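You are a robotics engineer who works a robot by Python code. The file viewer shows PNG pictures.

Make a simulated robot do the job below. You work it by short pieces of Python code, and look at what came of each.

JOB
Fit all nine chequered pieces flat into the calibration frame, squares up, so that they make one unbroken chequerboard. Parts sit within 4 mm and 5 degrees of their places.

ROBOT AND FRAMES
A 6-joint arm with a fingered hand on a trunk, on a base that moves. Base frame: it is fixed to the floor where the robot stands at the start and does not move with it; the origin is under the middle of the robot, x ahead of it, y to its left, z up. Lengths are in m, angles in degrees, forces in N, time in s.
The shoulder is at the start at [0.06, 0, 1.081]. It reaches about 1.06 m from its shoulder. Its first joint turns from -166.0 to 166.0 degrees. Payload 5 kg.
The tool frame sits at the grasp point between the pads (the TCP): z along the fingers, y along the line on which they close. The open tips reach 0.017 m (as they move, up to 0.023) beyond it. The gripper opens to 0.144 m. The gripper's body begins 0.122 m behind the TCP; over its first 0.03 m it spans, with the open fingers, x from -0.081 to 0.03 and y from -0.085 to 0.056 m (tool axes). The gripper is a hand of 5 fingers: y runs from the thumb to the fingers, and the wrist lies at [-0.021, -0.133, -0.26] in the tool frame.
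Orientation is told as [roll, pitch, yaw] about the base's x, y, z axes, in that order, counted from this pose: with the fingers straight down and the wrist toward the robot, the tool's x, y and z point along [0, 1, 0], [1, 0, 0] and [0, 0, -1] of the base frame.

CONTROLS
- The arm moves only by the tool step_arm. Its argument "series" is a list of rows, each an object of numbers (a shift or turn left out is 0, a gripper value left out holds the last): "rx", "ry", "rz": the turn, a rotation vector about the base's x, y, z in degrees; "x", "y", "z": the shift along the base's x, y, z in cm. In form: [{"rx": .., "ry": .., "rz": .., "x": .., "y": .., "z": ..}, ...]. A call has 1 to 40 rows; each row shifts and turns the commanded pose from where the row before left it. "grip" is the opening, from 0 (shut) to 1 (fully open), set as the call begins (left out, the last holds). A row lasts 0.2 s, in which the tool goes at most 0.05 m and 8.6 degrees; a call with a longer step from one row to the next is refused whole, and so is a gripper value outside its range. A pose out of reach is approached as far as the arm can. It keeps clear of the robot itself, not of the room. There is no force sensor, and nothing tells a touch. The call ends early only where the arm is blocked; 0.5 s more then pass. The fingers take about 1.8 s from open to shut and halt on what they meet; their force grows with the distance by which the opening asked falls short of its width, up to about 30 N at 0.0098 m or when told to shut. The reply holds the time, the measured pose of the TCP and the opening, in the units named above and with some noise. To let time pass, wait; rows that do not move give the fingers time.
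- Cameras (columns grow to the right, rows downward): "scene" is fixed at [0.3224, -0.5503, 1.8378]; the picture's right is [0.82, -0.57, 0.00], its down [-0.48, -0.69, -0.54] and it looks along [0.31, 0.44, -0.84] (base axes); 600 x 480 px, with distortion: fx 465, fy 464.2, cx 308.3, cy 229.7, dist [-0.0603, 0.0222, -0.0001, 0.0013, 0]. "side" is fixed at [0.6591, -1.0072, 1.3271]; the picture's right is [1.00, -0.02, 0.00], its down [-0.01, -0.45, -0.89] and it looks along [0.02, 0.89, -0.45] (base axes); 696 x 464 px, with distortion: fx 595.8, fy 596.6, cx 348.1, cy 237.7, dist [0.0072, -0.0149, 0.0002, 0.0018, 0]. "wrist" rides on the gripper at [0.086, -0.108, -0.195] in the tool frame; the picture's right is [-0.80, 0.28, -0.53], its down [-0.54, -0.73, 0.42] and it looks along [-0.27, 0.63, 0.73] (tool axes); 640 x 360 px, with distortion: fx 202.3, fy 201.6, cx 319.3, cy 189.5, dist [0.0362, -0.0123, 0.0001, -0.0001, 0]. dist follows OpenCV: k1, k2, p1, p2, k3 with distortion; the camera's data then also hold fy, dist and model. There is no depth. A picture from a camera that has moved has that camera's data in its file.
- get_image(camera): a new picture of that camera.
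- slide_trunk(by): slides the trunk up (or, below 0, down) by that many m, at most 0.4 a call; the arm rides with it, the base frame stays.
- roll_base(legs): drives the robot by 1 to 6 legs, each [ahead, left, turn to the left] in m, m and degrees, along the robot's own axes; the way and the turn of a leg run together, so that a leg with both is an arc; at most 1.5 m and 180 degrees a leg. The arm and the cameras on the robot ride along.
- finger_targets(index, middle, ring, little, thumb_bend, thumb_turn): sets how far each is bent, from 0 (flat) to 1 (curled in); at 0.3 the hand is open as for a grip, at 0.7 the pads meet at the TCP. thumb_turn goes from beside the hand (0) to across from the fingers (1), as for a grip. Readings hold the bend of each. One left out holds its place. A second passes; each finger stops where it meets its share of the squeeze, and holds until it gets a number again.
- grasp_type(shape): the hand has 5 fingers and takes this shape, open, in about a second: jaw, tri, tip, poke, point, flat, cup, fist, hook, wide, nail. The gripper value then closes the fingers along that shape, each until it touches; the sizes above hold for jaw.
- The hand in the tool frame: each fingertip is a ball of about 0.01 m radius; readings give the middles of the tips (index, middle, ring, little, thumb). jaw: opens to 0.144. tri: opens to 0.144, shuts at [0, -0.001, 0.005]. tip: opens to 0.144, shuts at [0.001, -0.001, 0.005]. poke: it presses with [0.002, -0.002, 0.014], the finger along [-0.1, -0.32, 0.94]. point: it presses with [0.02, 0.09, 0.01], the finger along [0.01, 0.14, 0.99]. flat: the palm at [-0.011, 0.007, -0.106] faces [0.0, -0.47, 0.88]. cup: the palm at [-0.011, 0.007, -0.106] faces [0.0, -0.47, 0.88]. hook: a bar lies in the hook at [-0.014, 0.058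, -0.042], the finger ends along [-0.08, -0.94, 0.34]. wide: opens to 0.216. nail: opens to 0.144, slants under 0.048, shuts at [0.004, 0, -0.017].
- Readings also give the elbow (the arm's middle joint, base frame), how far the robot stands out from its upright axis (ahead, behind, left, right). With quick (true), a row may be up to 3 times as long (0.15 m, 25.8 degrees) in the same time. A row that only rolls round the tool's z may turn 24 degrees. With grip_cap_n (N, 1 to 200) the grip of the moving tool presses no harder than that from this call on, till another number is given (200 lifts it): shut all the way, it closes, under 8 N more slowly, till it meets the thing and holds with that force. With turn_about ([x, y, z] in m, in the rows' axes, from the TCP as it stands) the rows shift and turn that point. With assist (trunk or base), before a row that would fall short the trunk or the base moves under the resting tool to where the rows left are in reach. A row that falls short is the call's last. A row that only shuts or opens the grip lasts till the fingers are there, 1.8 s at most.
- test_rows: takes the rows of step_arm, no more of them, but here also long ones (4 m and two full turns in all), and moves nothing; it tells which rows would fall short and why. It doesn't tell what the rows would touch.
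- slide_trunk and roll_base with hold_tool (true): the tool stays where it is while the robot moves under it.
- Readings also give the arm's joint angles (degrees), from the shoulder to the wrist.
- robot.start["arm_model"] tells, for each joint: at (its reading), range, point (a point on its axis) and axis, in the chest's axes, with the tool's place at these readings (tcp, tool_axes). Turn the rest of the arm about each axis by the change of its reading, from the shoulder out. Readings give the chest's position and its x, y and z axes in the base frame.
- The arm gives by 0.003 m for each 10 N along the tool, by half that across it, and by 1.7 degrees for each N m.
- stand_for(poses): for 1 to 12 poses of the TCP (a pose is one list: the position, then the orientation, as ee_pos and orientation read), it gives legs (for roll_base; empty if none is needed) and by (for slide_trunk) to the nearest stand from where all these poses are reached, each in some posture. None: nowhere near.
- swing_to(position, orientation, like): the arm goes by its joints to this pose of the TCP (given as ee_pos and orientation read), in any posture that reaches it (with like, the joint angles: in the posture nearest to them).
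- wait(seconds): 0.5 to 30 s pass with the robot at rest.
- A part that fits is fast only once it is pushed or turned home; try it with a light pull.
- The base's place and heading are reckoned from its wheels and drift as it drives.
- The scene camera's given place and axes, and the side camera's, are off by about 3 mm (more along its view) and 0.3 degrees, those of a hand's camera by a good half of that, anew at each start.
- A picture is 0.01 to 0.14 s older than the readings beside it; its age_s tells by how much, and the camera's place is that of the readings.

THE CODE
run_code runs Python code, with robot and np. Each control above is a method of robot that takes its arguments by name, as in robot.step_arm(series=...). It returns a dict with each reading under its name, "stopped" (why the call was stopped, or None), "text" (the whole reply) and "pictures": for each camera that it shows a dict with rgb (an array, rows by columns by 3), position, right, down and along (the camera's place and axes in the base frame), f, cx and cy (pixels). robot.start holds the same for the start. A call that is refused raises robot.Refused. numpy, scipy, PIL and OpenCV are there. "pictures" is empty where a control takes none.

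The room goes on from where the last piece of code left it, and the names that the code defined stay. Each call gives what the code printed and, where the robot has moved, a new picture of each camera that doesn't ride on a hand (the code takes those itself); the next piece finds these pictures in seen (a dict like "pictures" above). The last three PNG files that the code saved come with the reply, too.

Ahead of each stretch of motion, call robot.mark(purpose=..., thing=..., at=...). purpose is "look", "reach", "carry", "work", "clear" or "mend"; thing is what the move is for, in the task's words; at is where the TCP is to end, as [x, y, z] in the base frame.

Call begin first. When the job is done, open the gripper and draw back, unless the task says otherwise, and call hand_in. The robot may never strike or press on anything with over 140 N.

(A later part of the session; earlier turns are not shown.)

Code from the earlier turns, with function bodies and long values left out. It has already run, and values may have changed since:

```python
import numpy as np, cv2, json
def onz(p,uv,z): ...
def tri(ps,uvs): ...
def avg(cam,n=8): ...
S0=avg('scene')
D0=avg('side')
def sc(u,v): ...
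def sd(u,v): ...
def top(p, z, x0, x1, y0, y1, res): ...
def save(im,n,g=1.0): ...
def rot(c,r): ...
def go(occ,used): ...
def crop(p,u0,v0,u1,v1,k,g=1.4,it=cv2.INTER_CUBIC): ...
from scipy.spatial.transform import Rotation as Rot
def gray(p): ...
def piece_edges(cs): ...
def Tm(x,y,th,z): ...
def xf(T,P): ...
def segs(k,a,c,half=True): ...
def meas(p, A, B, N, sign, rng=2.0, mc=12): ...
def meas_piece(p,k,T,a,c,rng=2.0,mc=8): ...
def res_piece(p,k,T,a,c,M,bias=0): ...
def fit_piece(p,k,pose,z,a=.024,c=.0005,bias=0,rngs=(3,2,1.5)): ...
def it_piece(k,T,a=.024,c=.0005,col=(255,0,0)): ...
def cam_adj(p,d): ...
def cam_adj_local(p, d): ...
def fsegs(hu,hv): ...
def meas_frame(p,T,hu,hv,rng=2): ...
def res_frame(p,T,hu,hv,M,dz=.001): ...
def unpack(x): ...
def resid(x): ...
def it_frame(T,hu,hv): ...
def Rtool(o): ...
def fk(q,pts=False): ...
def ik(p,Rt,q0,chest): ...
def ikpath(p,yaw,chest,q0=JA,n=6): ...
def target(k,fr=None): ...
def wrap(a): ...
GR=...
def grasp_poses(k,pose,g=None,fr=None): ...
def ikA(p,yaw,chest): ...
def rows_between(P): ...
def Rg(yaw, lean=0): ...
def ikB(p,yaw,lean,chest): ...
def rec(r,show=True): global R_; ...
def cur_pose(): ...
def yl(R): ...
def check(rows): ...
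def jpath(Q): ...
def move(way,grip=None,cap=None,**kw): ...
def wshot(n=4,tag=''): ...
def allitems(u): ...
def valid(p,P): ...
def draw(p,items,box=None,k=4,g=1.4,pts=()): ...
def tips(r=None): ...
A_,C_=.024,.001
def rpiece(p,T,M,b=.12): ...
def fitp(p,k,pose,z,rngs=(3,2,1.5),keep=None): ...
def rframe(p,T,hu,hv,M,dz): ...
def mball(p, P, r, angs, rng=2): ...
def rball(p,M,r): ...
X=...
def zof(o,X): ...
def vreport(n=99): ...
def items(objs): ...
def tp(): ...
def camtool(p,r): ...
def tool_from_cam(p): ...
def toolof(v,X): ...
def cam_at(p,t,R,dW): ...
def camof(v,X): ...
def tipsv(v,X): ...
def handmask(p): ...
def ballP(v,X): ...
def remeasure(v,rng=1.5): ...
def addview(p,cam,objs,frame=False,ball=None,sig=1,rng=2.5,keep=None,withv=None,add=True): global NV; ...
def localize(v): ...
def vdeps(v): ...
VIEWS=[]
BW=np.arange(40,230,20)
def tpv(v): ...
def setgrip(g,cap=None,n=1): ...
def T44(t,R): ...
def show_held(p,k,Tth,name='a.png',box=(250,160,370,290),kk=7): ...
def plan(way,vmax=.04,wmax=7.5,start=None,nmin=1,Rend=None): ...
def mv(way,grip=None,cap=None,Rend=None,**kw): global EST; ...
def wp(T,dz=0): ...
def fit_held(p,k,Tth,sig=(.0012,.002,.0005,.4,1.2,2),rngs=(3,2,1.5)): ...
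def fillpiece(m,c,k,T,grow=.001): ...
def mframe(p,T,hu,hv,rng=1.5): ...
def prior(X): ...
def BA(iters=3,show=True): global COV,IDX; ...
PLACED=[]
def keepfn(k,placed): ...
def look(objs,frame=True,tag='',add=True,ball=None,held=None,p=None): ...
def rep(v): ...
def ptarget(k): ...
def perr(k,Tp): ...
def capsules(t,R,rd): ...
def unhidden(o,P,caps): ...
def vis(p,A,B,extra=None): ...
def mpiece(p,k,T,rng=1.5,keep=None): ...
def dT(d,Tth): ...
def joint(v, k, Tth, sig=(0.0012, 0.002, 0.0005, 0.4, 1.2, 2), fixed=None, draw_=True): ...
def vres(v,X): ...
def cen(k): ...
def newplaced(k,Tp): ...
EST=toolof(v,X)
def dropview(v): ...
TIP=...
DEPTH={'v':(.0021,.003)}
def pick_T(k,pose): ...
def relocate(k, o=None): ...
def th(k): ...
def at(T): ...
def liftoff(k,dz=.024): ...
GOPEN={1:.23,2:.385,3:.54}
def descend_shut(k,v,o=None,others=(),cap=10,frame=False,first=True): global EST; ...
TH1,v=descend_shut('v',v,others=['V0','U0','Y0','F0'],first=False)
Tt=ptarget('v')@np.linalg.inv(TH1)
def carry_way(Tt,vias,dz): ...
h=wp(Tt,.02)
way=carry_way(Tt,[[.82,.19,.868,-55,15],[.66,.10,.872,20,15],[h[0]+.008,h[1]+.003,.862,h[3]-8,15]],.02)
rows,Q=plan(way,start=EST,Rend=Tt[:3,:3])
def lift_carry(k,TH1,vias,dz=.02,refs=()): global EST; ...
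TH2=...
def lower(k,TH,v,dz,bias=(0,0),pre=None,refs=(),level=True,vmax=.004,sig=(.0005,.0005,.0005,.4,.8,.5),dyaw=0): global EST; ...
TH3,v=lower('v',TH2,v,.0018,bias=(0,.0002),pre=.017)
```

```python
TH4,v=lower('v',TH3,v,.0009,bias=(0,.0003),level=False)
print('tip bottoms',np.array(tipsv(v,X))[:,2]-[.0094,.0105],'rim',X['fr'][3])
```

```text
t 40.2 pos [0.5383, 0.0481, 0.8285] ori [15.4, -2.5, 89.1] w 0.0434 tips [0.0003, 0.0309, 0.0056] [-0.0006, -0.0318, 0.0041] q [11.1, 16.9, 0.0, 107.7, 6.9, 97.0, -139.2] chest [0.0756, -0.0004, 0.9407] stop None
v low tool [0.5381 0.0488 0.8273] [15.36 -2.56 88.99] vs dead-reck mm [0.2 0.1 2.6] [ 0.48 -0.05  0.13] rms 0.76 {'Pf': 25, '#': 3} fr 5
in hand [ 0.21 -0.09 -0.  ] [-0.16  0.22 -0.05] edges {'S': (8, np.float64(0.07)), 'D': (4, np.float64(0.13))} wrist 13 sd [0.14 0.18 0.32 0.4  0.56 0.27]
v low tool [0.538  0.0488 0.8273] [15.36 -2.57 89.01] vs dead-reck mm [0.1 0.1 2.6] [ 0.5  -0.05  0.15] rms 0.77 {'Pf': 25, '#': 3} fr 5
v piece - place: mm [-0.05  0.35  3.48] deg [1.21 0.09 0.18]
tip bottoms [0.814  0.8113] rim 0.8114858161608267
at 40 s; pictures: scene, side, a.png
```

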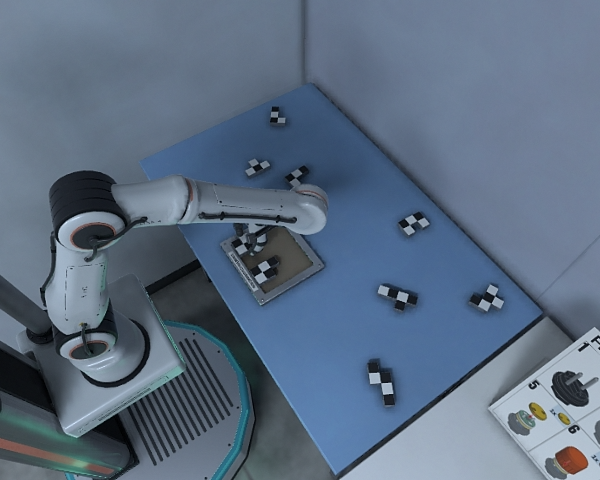

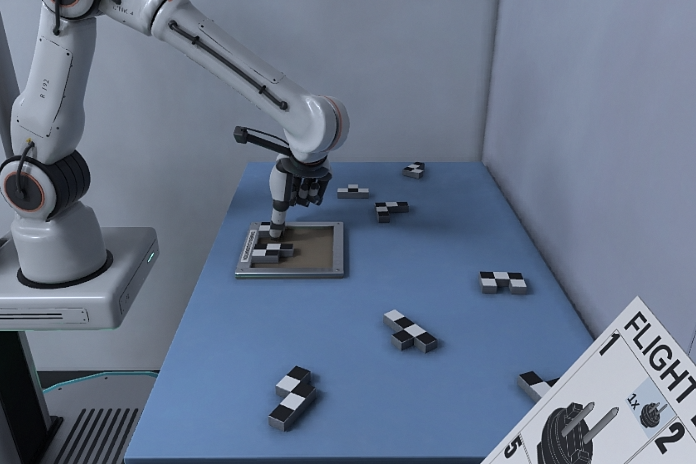

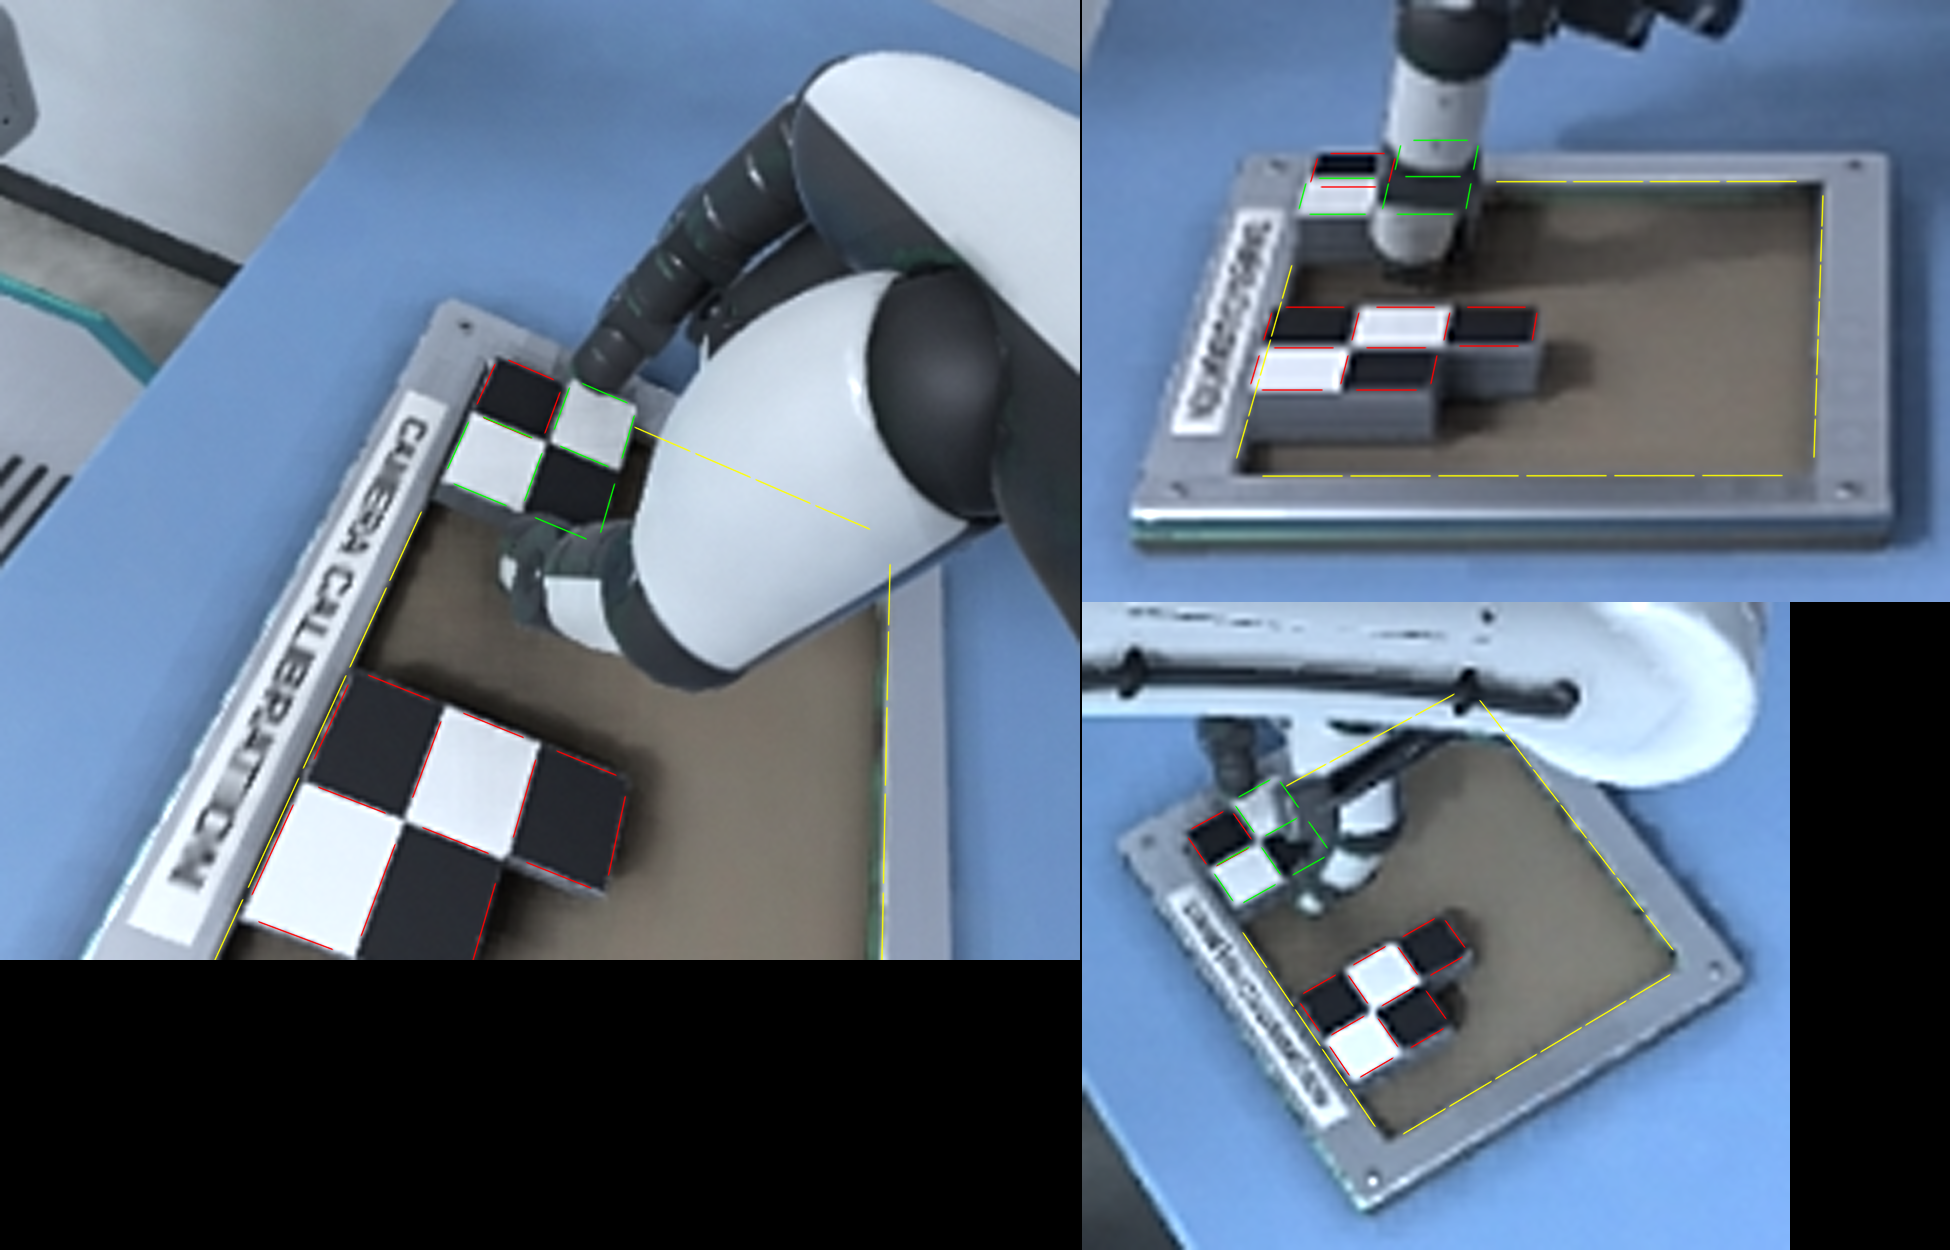

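```python
vp=[u for u in VIEWS if u['p'].get('tag')=='P low'][0]
cD=cam_adj(vp['fixed']['D'],X['dD']);ti=tipsv(vp,X)[0]
ticks=[(np.array([ti+[-.012,-.0105,-d]]),np.array([ti+[-.006,-.0105,-d]]),(255,0,0)) for d in(0,.005,.010,.015)]
a=draw(cD,ticks,(252,235,288,275),20,1.9,[(ti,.0094)])
cD0=cam_adj(D0,X['dD']);its=[]
for H,col in((0,(255,0,0)),(.014,(0,255,0)),(.016,(255,255,0))):
    A,B,E=segs('N',A_,.0007,False);m=(E[:,4]>0);T=Tm(*X['N0'],X['zt'][0]-H);its.append((xf(T,A[m]),xf(T,B[m]),col))
b=draw(cD0,its,(262,385,312,437),16,1.4)
im=np.zeros((840,1530,3),np.uint8);im[:800,:720]=a;im[:832,730:]=b;save(im,'a.png')
vh=[u for u in VIEWS if u['p'].get('tag')=='P down'][0]
Dn=avg('side',4);Sn=avg('scene',4)
save(draw(cam_adj(Sn,X['dS']),[],(222,215,272,265),18,1.7,tpv(v)),'b.png')
save(draw(camof(v,X),[],(270,185,345,260),12,1.6,[]),'c.png')
```

```text
at 40 s; pictures: a.png, b.png, c.png
```

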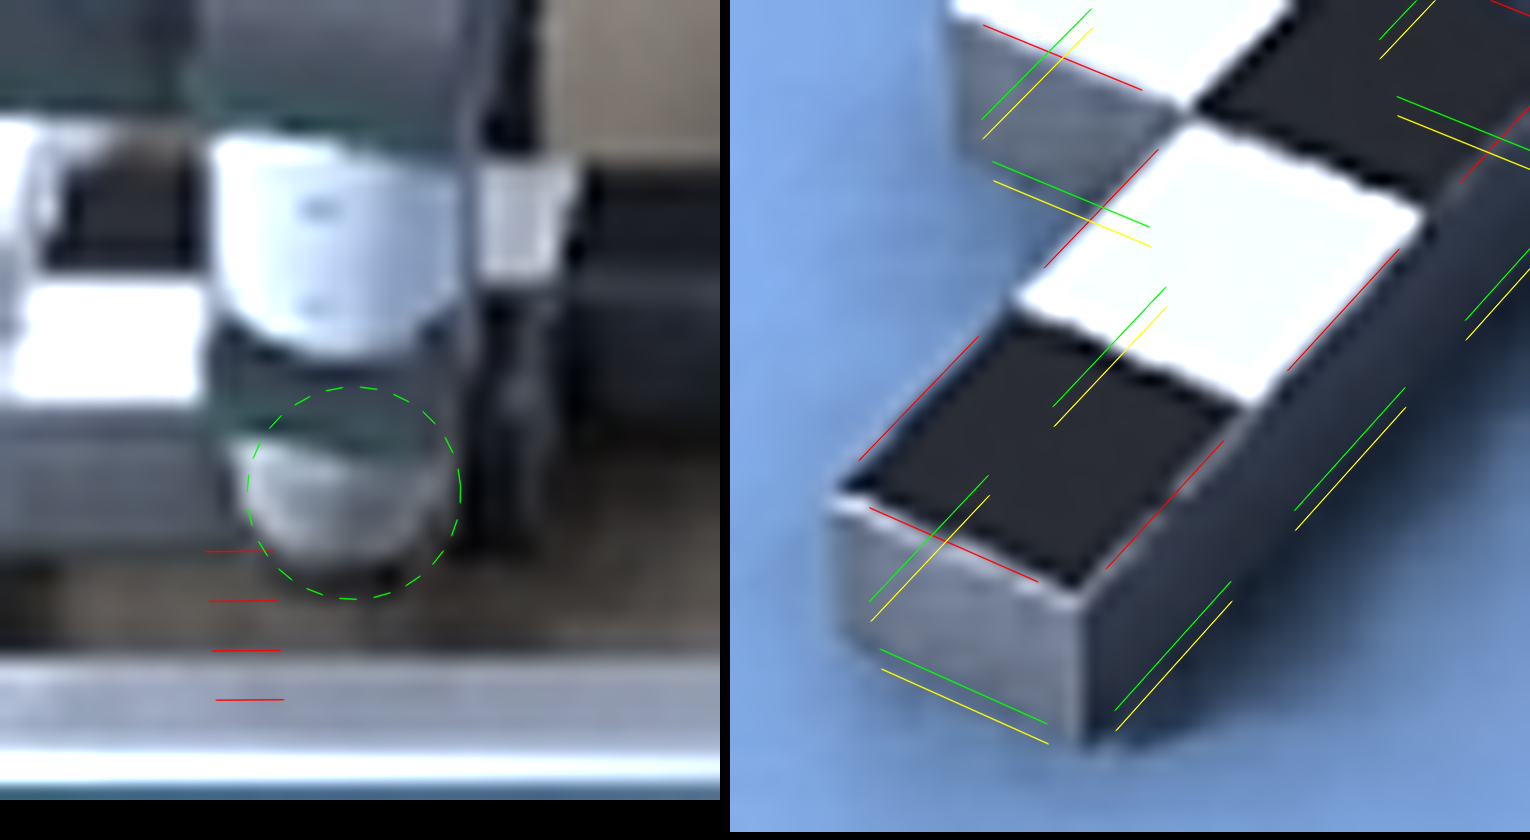

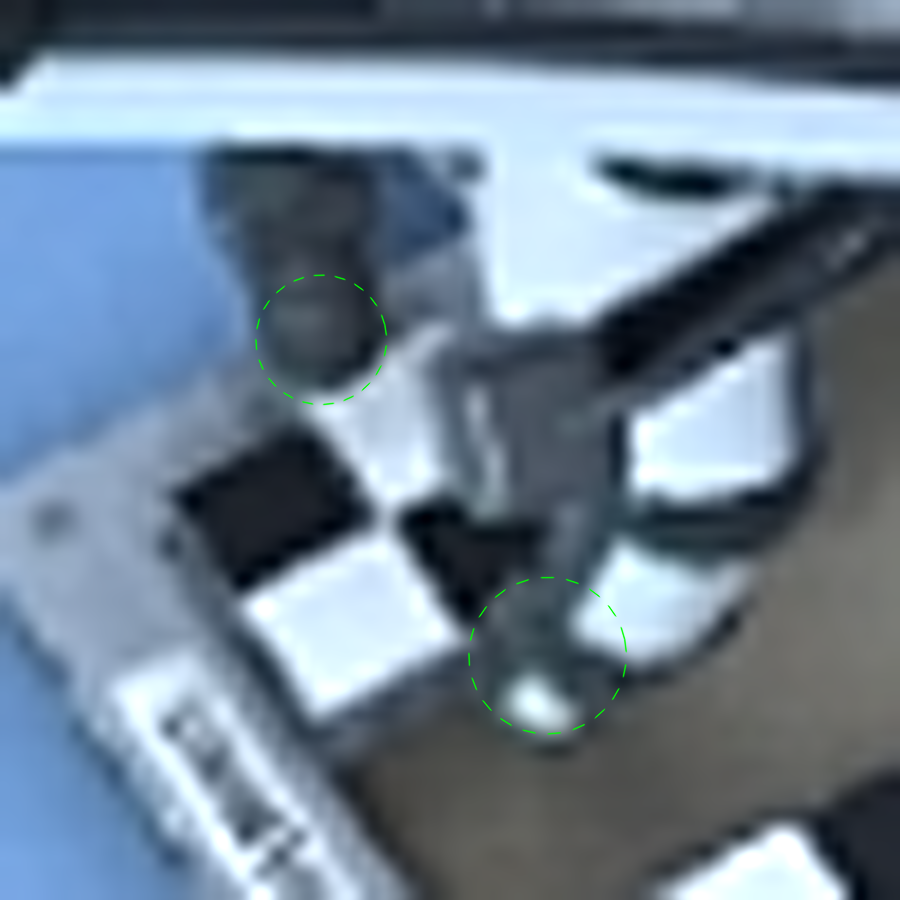

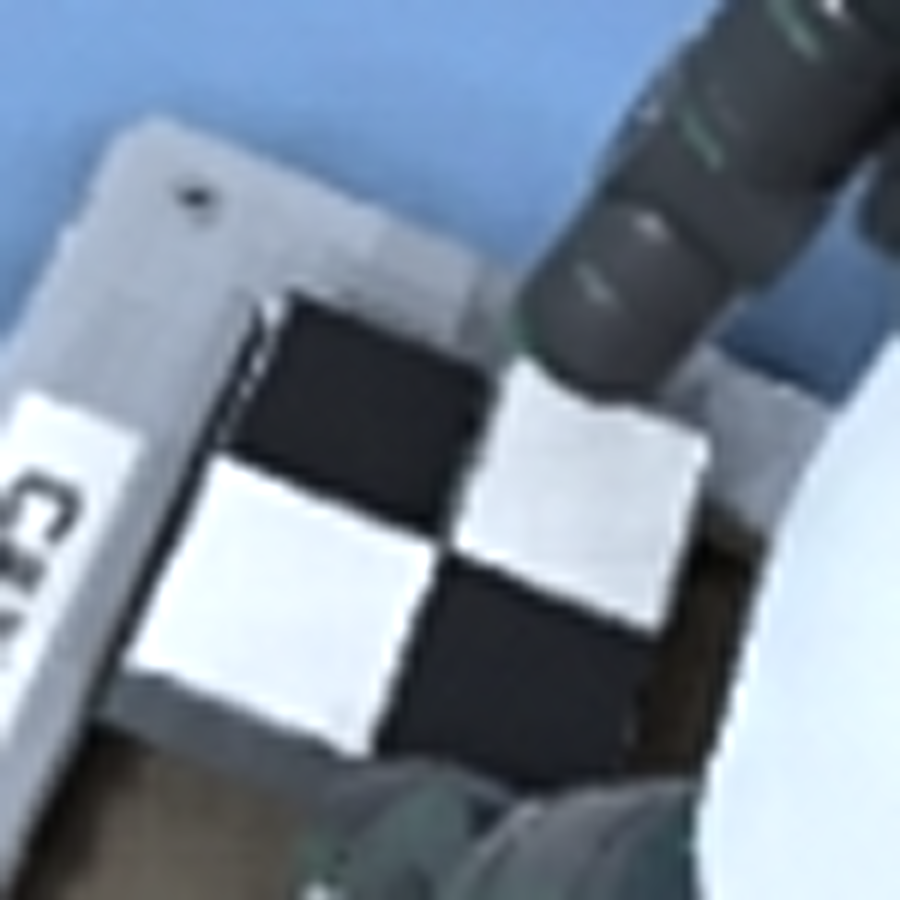

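```python
r=rec(robot.step_arm(series=[{'z':.33},{'y':-.04}]))
EST=toolof(v,X);EST=(EST[0]+[0,-.0004,.0005],EST[1])
p=wshot(3,'v unloaded');v=look(PLACED+['#'],held=('v',TH4),p=p);TH5=joint(v,'v',TH4,sig=(.0005,.0005,.0005,.4,.8,.5),draw_=False);EST=toolof(v,X)
robot.mark(purpose='clear',thing=th('v'),at=at(T44(*EST)))
r=setgrip(.365)
p=wshot(3,'v open');v=look(PLACED+['#'],held=('v',TH5),p=p)
Tw=ptarget('v');TH6=joint(v,'v',np.linalg.inv(T44(*toolof(v,X)))@Tw,sig=(.002,.002,.003,3,3,2))
```

```text
t 40.8 pos [0.5382, 0.0478, 0.8289] ori [15.4, -2.2, 89.1] w 0.0443 tips [0.0003, 0.0309, 0.0056] [-0.0006, -0.0318, 0.0041] q [11.1, 16.7, 0.0, 107.8, 6.7, 97.1, -139.1] chest [0.0759, -0.0003, 0.9404] stop None
v unloaded tool [0.5378 0.0487 0.8276] [15.37 -2.32 89.  ] vs dead-reck mm [-0.2  0.2 -0.2] [-0.25  0.02 -0.  ] rms 0.81 {'Pf': 25, '#': 3} fr 5
in hand [ 0.1   0.27 -0.13] [-0.01 -0.09  0.27] edges {'S': (8, np.float64(0.06)), 'D': (4, np.float64(0.14))} wrist 13 sd [0.15 0.18 0.31 0.39 0.54 0.27]
v unloaded tool [0.5378 0.0487 0.8275] [15.36 -2.31 89.  ] vs dead-reck mm [-0.2  0.2 -0.3] [-0.26  0.01 -0.  ] rms 0.81 {'Pf': 25, '#': 3} fr 5
v piece - place: mm [-0.32  0.45  3.89] deg [ 0.9   0.01 -0.08]
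t 42.1 pos [0.5382, 0.0471, 0.8286] ori [15.4, -2.1, 89.0] w 0.0497 tips [-0.0001, 0.035, 0.0063] [-0.0002, -0.0363, 0.0032] q [11.1, 16.7, 0.0, 107.7, 6.6, 97.1, -138.9] chest [0.0758, -0.0005, 0.9406] stop None
v open tool [0.538  0.0478 0.828 ] [15.41 -2.2  88.98] vs dead-reck mm [ 0.1 -0.9  0.5] [-0.11  0.05 -0.02] rms 0.82 {'Pf': 25, '#': 3} fr 5
in hand [-0.62 -0.62 -0.72] [-0.47 -0.62  0.44] edges {'S': (8, np.float64(0.09)), 'D': (4, np.float64(0.12))} wrist 15 sd [0.15 0.24 0.39 0.71 0.81 0.31]
v open tool [0.538  0.0478 0.828 ] [15.4  -2.22 88.99] vs dead-reck mm [ 0.1 -0.9  0.4] [-0.09  0.04 -0.01] rms 0.82 {'Pf': 25, '#': 3} fr 5
v piece - place: mm [ 0.74 -0.58  0.37] deg [ 0.34 -0.61 -0.56]
at 42 s; pictures: scene, side, a.png
```

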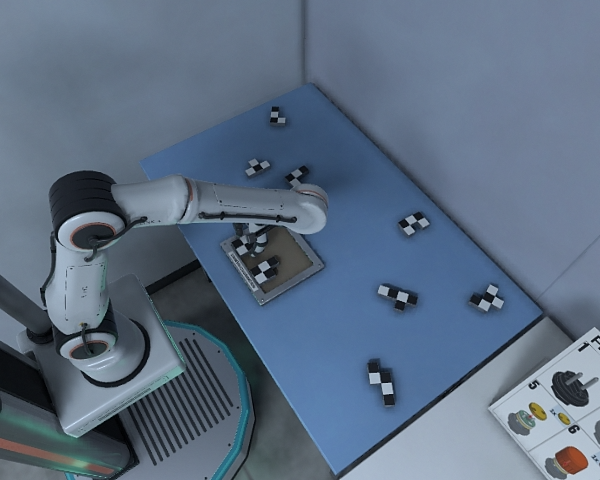

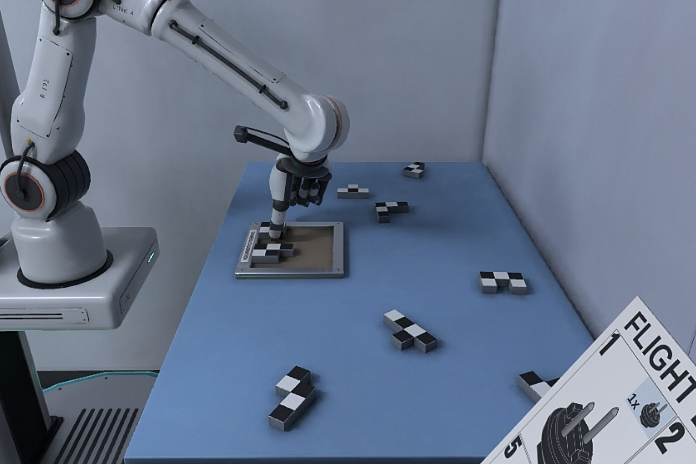

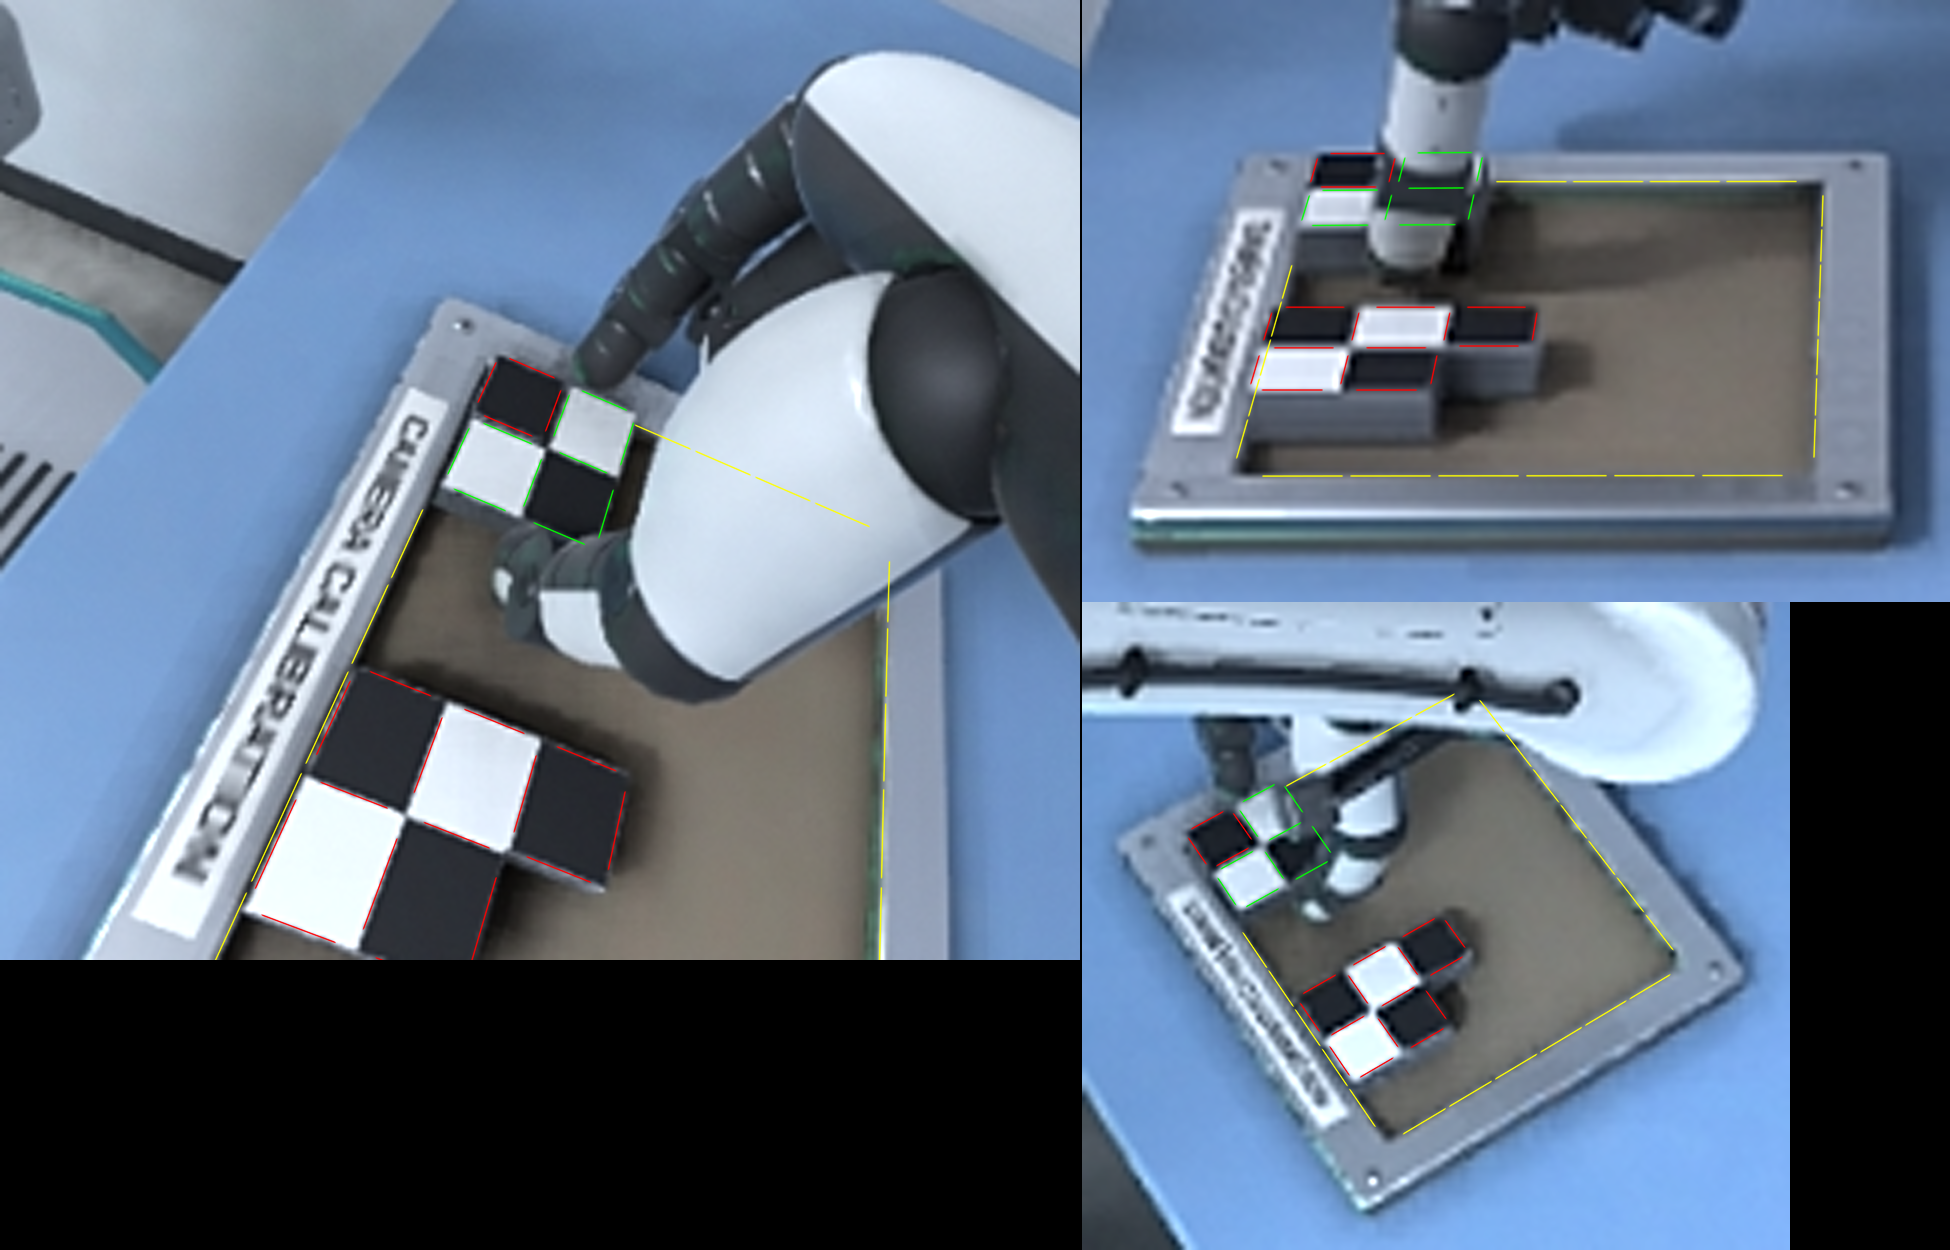

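```python
EST=toolof(v,X);Tp=T44(*EST)@TH6;tb=tipsv(v,X)[1]
face=xf(Tm(*X['fr'][:3],0),[(1.5-3)*.024-.0005,(.85-2.5)*.024,0])[1]+(xf(Tp,cen('v'))-xf(ptarget('v'),cen('v')))[1]
hz=tb[2]+.0003-X['zb'][0];gap=face-(tb[1]+np.sqrt(.0105**2-hz**2));print('gap',gap,hz)
e=wp(T44(*EST))
robot.mark(purpose='work',thing=th('v'),at=[float(e[0]-.0014),float(e[1]+gap+.0022),float(e[2])])
r=mv([[e[0],e[1]+gap,e[2]+.0003,e[3],e[4]],[e[0]-.0014,e[1]+gap+.0022,e[2]+.0003,e[3],e[4]]],Rend=EST[1],vmax=.002)
p=wshot(3,'v nudged');v=look(PLACED+['#'],held=('v',TH6),p=p)
TH7=joint(v,'v',np.linalg.inv(T44(*toolof(v,X)))@Tw,sig=(.002,.002,.0005,.5,.5,2))
```

```text
gap 0.001974676684113604 0.002334210630665634
t 43.2 pos [0.537, 0.0511, 0.8282] ori [15.4, -2.0, 89.1] w 0.0536 tips [0.0003, 0.0362, 0.0051] [0.0004, -0.0373, 0.004] q [10.6, 16.5, 0.0, 108.0, 7.0, 96.6, -138.4] chest [0.0759, -0.0004, 0.9405] stop None
v nudged tool [0.5373 0.0518 0.8275] [15.39 -2.06 89.01] vs dead-reck mm [ 0.8 -0.2 -0.7] [-0.17 -0.01  0.02] rms 0.65 {'Pf': 23, '#': 3} fr 4
in hand [-0.4   0.7  -0.24] [-0.33  0.01 -0.11] edges {'S': (8, np.float64(0.08)), 'D': (5, np.float64(0.1))} wrist 17 sd [0.13 0.2  0.31 0.42 0.45 0.29]
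v nudged tool [0.5374 0.0518 0.8275] [15.38 -2.07 89.  ] vs dead-reck mm [ 0.8 -0.2 -0.8] [-0.15 -0.02  0.  ] rms 0.65 {'Pf': 23, '#': 3} fr 4
v piece - place: mm [0.49 0.71 0.05] deg [ 0.36 -0.01  0.01]
at 43 s; pictures: scene, side, a.png
```

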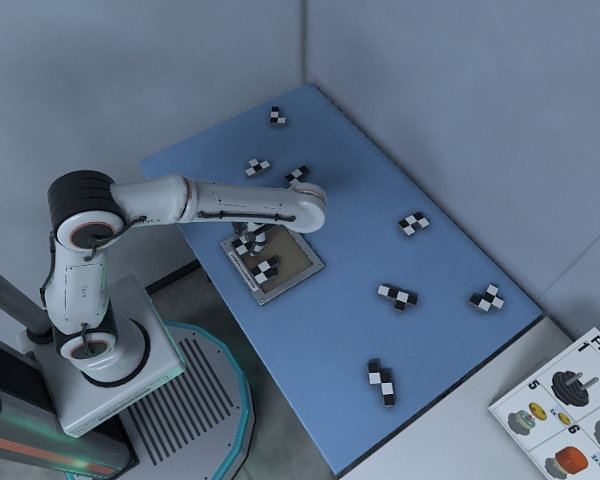

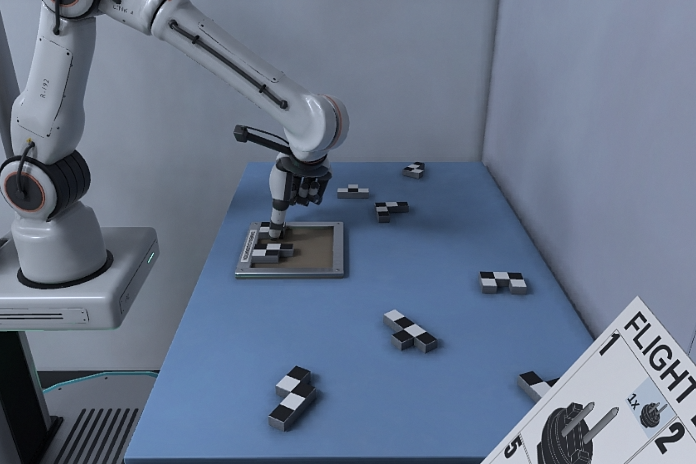

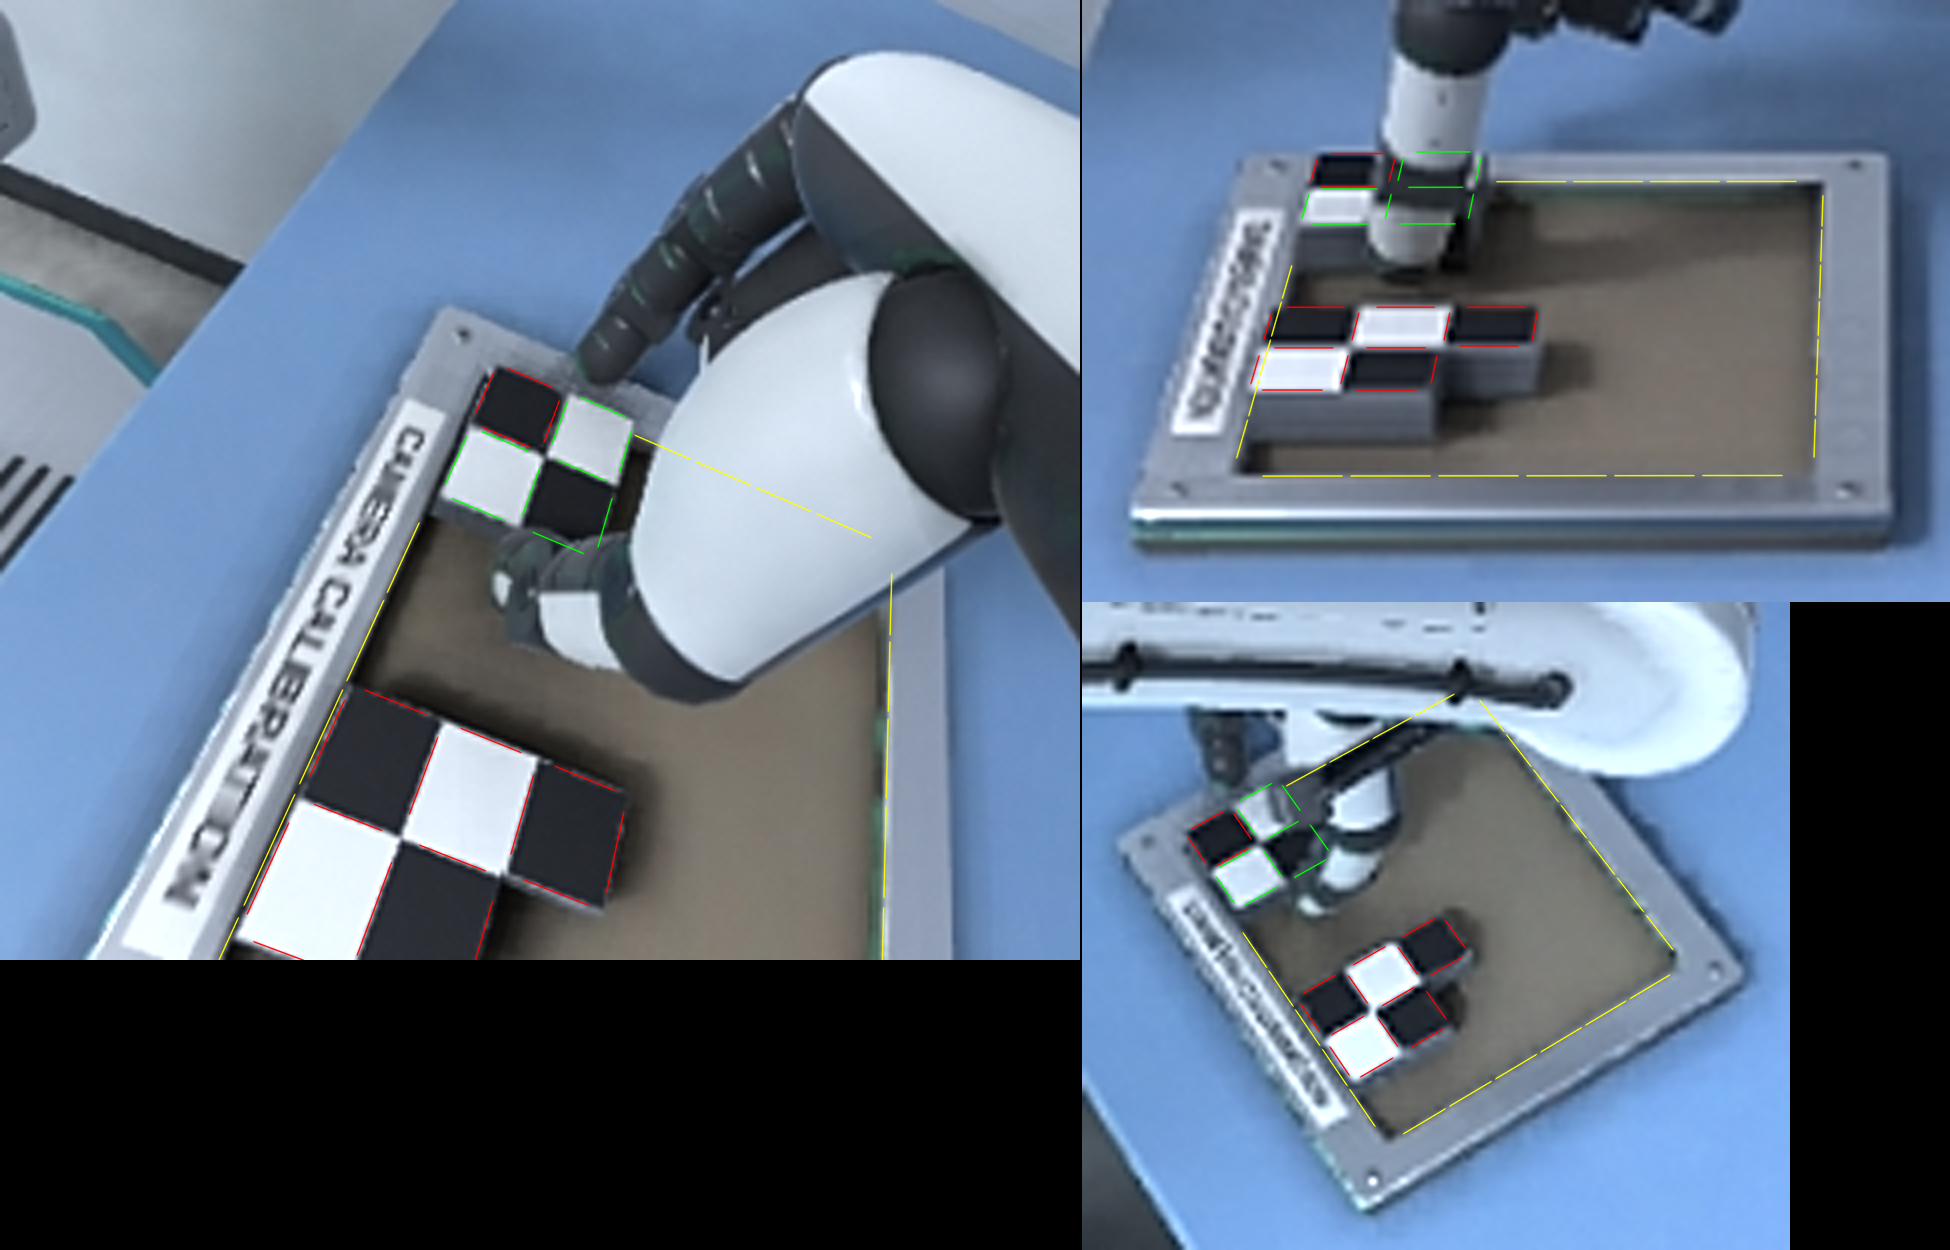

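```python
EST=toolof(v,X);newplaced('v',T44(*EST)@TH7);PLACED.append('vf')
liftoff('v')
cS=cam_adj(S0,X['dS'])
print('left wall foot',onz(cS,[(150,295),(190,273)],0.),'table corner/edges',onz(cS,[(311.5,82),(141,160),(430,203),(541,315)],.8013))
print('wall corner',tri([cS,cam_adj(D0,X['dD'])],[(303.5,20),(492,40)]))
GR['L']=((2.15,1),3,0);DEPTH['L']=(.0034,.0016)
def plan_reach(k,vias,dz=.021):
    relocate(k);Tk=pick_T(k,X[k+'0']);h=wp(Tk,dz);way=vias(wp(T44(*EST)),h)+[h]
    rows,Q=plan(way,start=EST,Rend=Tk[:3,:3]);print(np.round(h,4),len(rows),check(rows));print(np.c_[Q,jpath(Q).round(0)][::2]);return Tk,way
Tk,way=plan_reach('L',lambda e,h:[[e[0]+.035,e[1]+.035,.868,85,13],[h[0]-.03,h[1]-.03,.864,h[3]+1,0]])
Tt=ptarget('L')@np.linalg.inv(np.linalg.inv(Tk)@Tm(*X['L0'],X['zt'][0]))
print(ik(Tt[:3,3],Tt[:3,:3],np.array([2,-20,0,145,0,20,-11]),np.array(R_['chest position'])))
```

```text
t 44.2 pos [0.5372, 0.0524, 0.8512] ori [15.4, -1.9, 89.0] w 0.0537 tips [0.0003, 0.0362, 0.0051] [0.0004, -0.0373, 0.004] q [10.5, 14.7, 0.0, 106.8, 5.4, 99.7, -137.9] chest [0.076, -0.0003, 0.9405] stop None
left wall foot [[0.2301 0.5364 0.    ]
 [0.4241 0.5336 0.    ]] table corner/edges [[ 1.0409  0.4777  0.8013]
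 [ 0.4294  0.4843  0.8013]
 [ 1.0234 -0.1196  0.8013]
 [ 1.0179 -0.5184  0.8013]]
wall corner (array([0.9922, 0.414 , 1.1031]), [np.float64(0.026056230774334305), np.float64(0.02605623077433427)])
L scene check [ 0.0452 -0.2485 -0.19  ] 26 0.14
[ 0.8514  0.4041  0.8402 52.5836  0.    ] 14 (True, 'every row is in reach')
[[   0.5473    0.0615    0.8574   87.8833   14.6887    9.       14.      106.        6.       98.     -134.        0.    ]
 [   0.594     0.1101    0.868    82.2759   11.6241    4.       15.      102.       13.       90.     -123.        0.    ]
 [   0.6456    0.1691    0.8678   74.8836    8.1001   -3.       18.       98.       20.       77.     -110.        0.    ]
 [   0.6959    0.2292    0.8673   67.2843    4.7311   -9.       21.       93.       24.       65.      -95.        0.    ]
 [   0.7462    0.2893    0.8664   60.3413    1.9335  -15.       27.       84.       22.       56.      -79.        0.    ]
 [   0.7976    0.3484    0.8649   55.0494    0.2198  -21.       36.       70.       15.       53.      -64.        0.    ]
 [   0.8427    0.3955    0.849    52.804     0.      -23.       48.       53.        8.       57.      -55.        0.    ]]
(array([  2.4578, -20.719 ,   0.    , 145.3906,  -1.748 ,  21.1053, -10.1664]), np.float64(5.618259799340126e-13))
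at 44 s; pictures: scene, side
```

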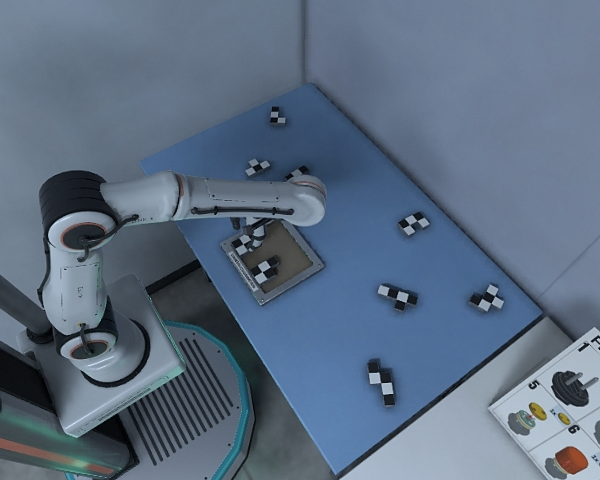

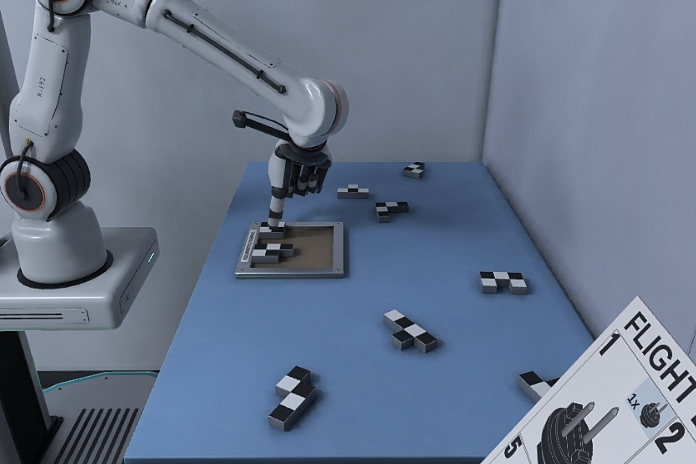

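```python
def test_place(Tt,vias):
    rows,Q=plan(vias+[wp(Tt,.02),wp(Tt,-.002)],start=EST,Rend=Tt[:3,:3],vmax=.08,wmax=15);return check(rows)
ok=test_place(Tt,[[.62,.08,.87,20,0]]);print(ok)
def reach(k,Tk,way,refs,frame=False):
    robot.mark(purpose='reach',thing=th(k),at=at(Tk))
    mv(way,Rend=Tk[:3,:3],grip=GOPEN[GR[k][1]])
    v=look([k+'0']+refs,frame=frame,tag=k+' hover',ball=BW)
    for n,cam in(('S','scene'),('D','side')):
        p=avg(cam,4);p['caps']=capsules(*toolof(v,X),R_);addview(p,n,list(PLACED)+['#'],keep={o:keepfn(o[0],list(PLACED)) for o in PLACED+['#']})
        if n=='S': Sx=p
    BA(2);rep(v)
    for o in PLACED: perr(o[0],Tm(*X[o],X['zb'][0]))
    a=draw(camof(v,X),items([k+'0']+refs),(200,130,420,330),4,1.4,tpv(v));b=draw(cam_adj(Sx,X['dS']),items(PLACED+['#']),(214,204,332,312),7,1.5)
    im=np.zeros((800,1710,3),np.uint8);im[:,:880]=a;im[:756,884:]=b;save(im,'a.png');return v
if ok[0]: v=reach('L',Tk,way,[])
```

```text
(True, 'every row is in reach')
t 48.2 pos [0.8504, 0.4039, 0.8397] ori [0.3, -0.1, 52.7] w 0.0754 tips [0.0005, 0.0495, 0.0055] [0.0, -0.0495, 0.0035] q [-23.6, 50.9, 0.0, 49.0, 7.9, 57.2, -54.8] chest [0.0765, 0.0008, 0.9416] stop None
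L hover tool [0.8505 0.4058 0.8397] [ 0.18 -0.22 52.56] vs dead-reck mm [-1.   1.7 -0.5] [ 0.18  0.09 -0.02] rms 0.7 {'L0': 18} fr 0
cost 671.1
dW [ 0.0007 -0.0005 -0.0017 -0.0691  0.1026  0.1003] +- [0.0003 0.0003 0.0004 0.0548 0.0545 0.0572]
zt [0.8167] +- [0.0005]
zb [0.8218] +- [0.0005]
fr [  0.5758  -0.0126 -90.6479   0.8119] +- [0.0002 0.0002 0.0968 0.0006]
fd [0.0852 0.0727 0.001 ] +- [0.0002 0.0001 0.0005]
L hover tool [0.8506 0.4052 0.8398] [ 0.17 -0.19 52.66] vs dead-reck mm [-0.9  1.1 -0.4] [0.15 0.1  0.07] rms 0.59 {'L0': 18} fr 0
P piece - place: mm [-0.38  0.69  0.  ] deg [0.  0.  0.1]
v piece - place: mm [0.21 0.55 0.  ] deg [0.   0.   0.42]
at 48 s; pictures: scene, side, a.png
```

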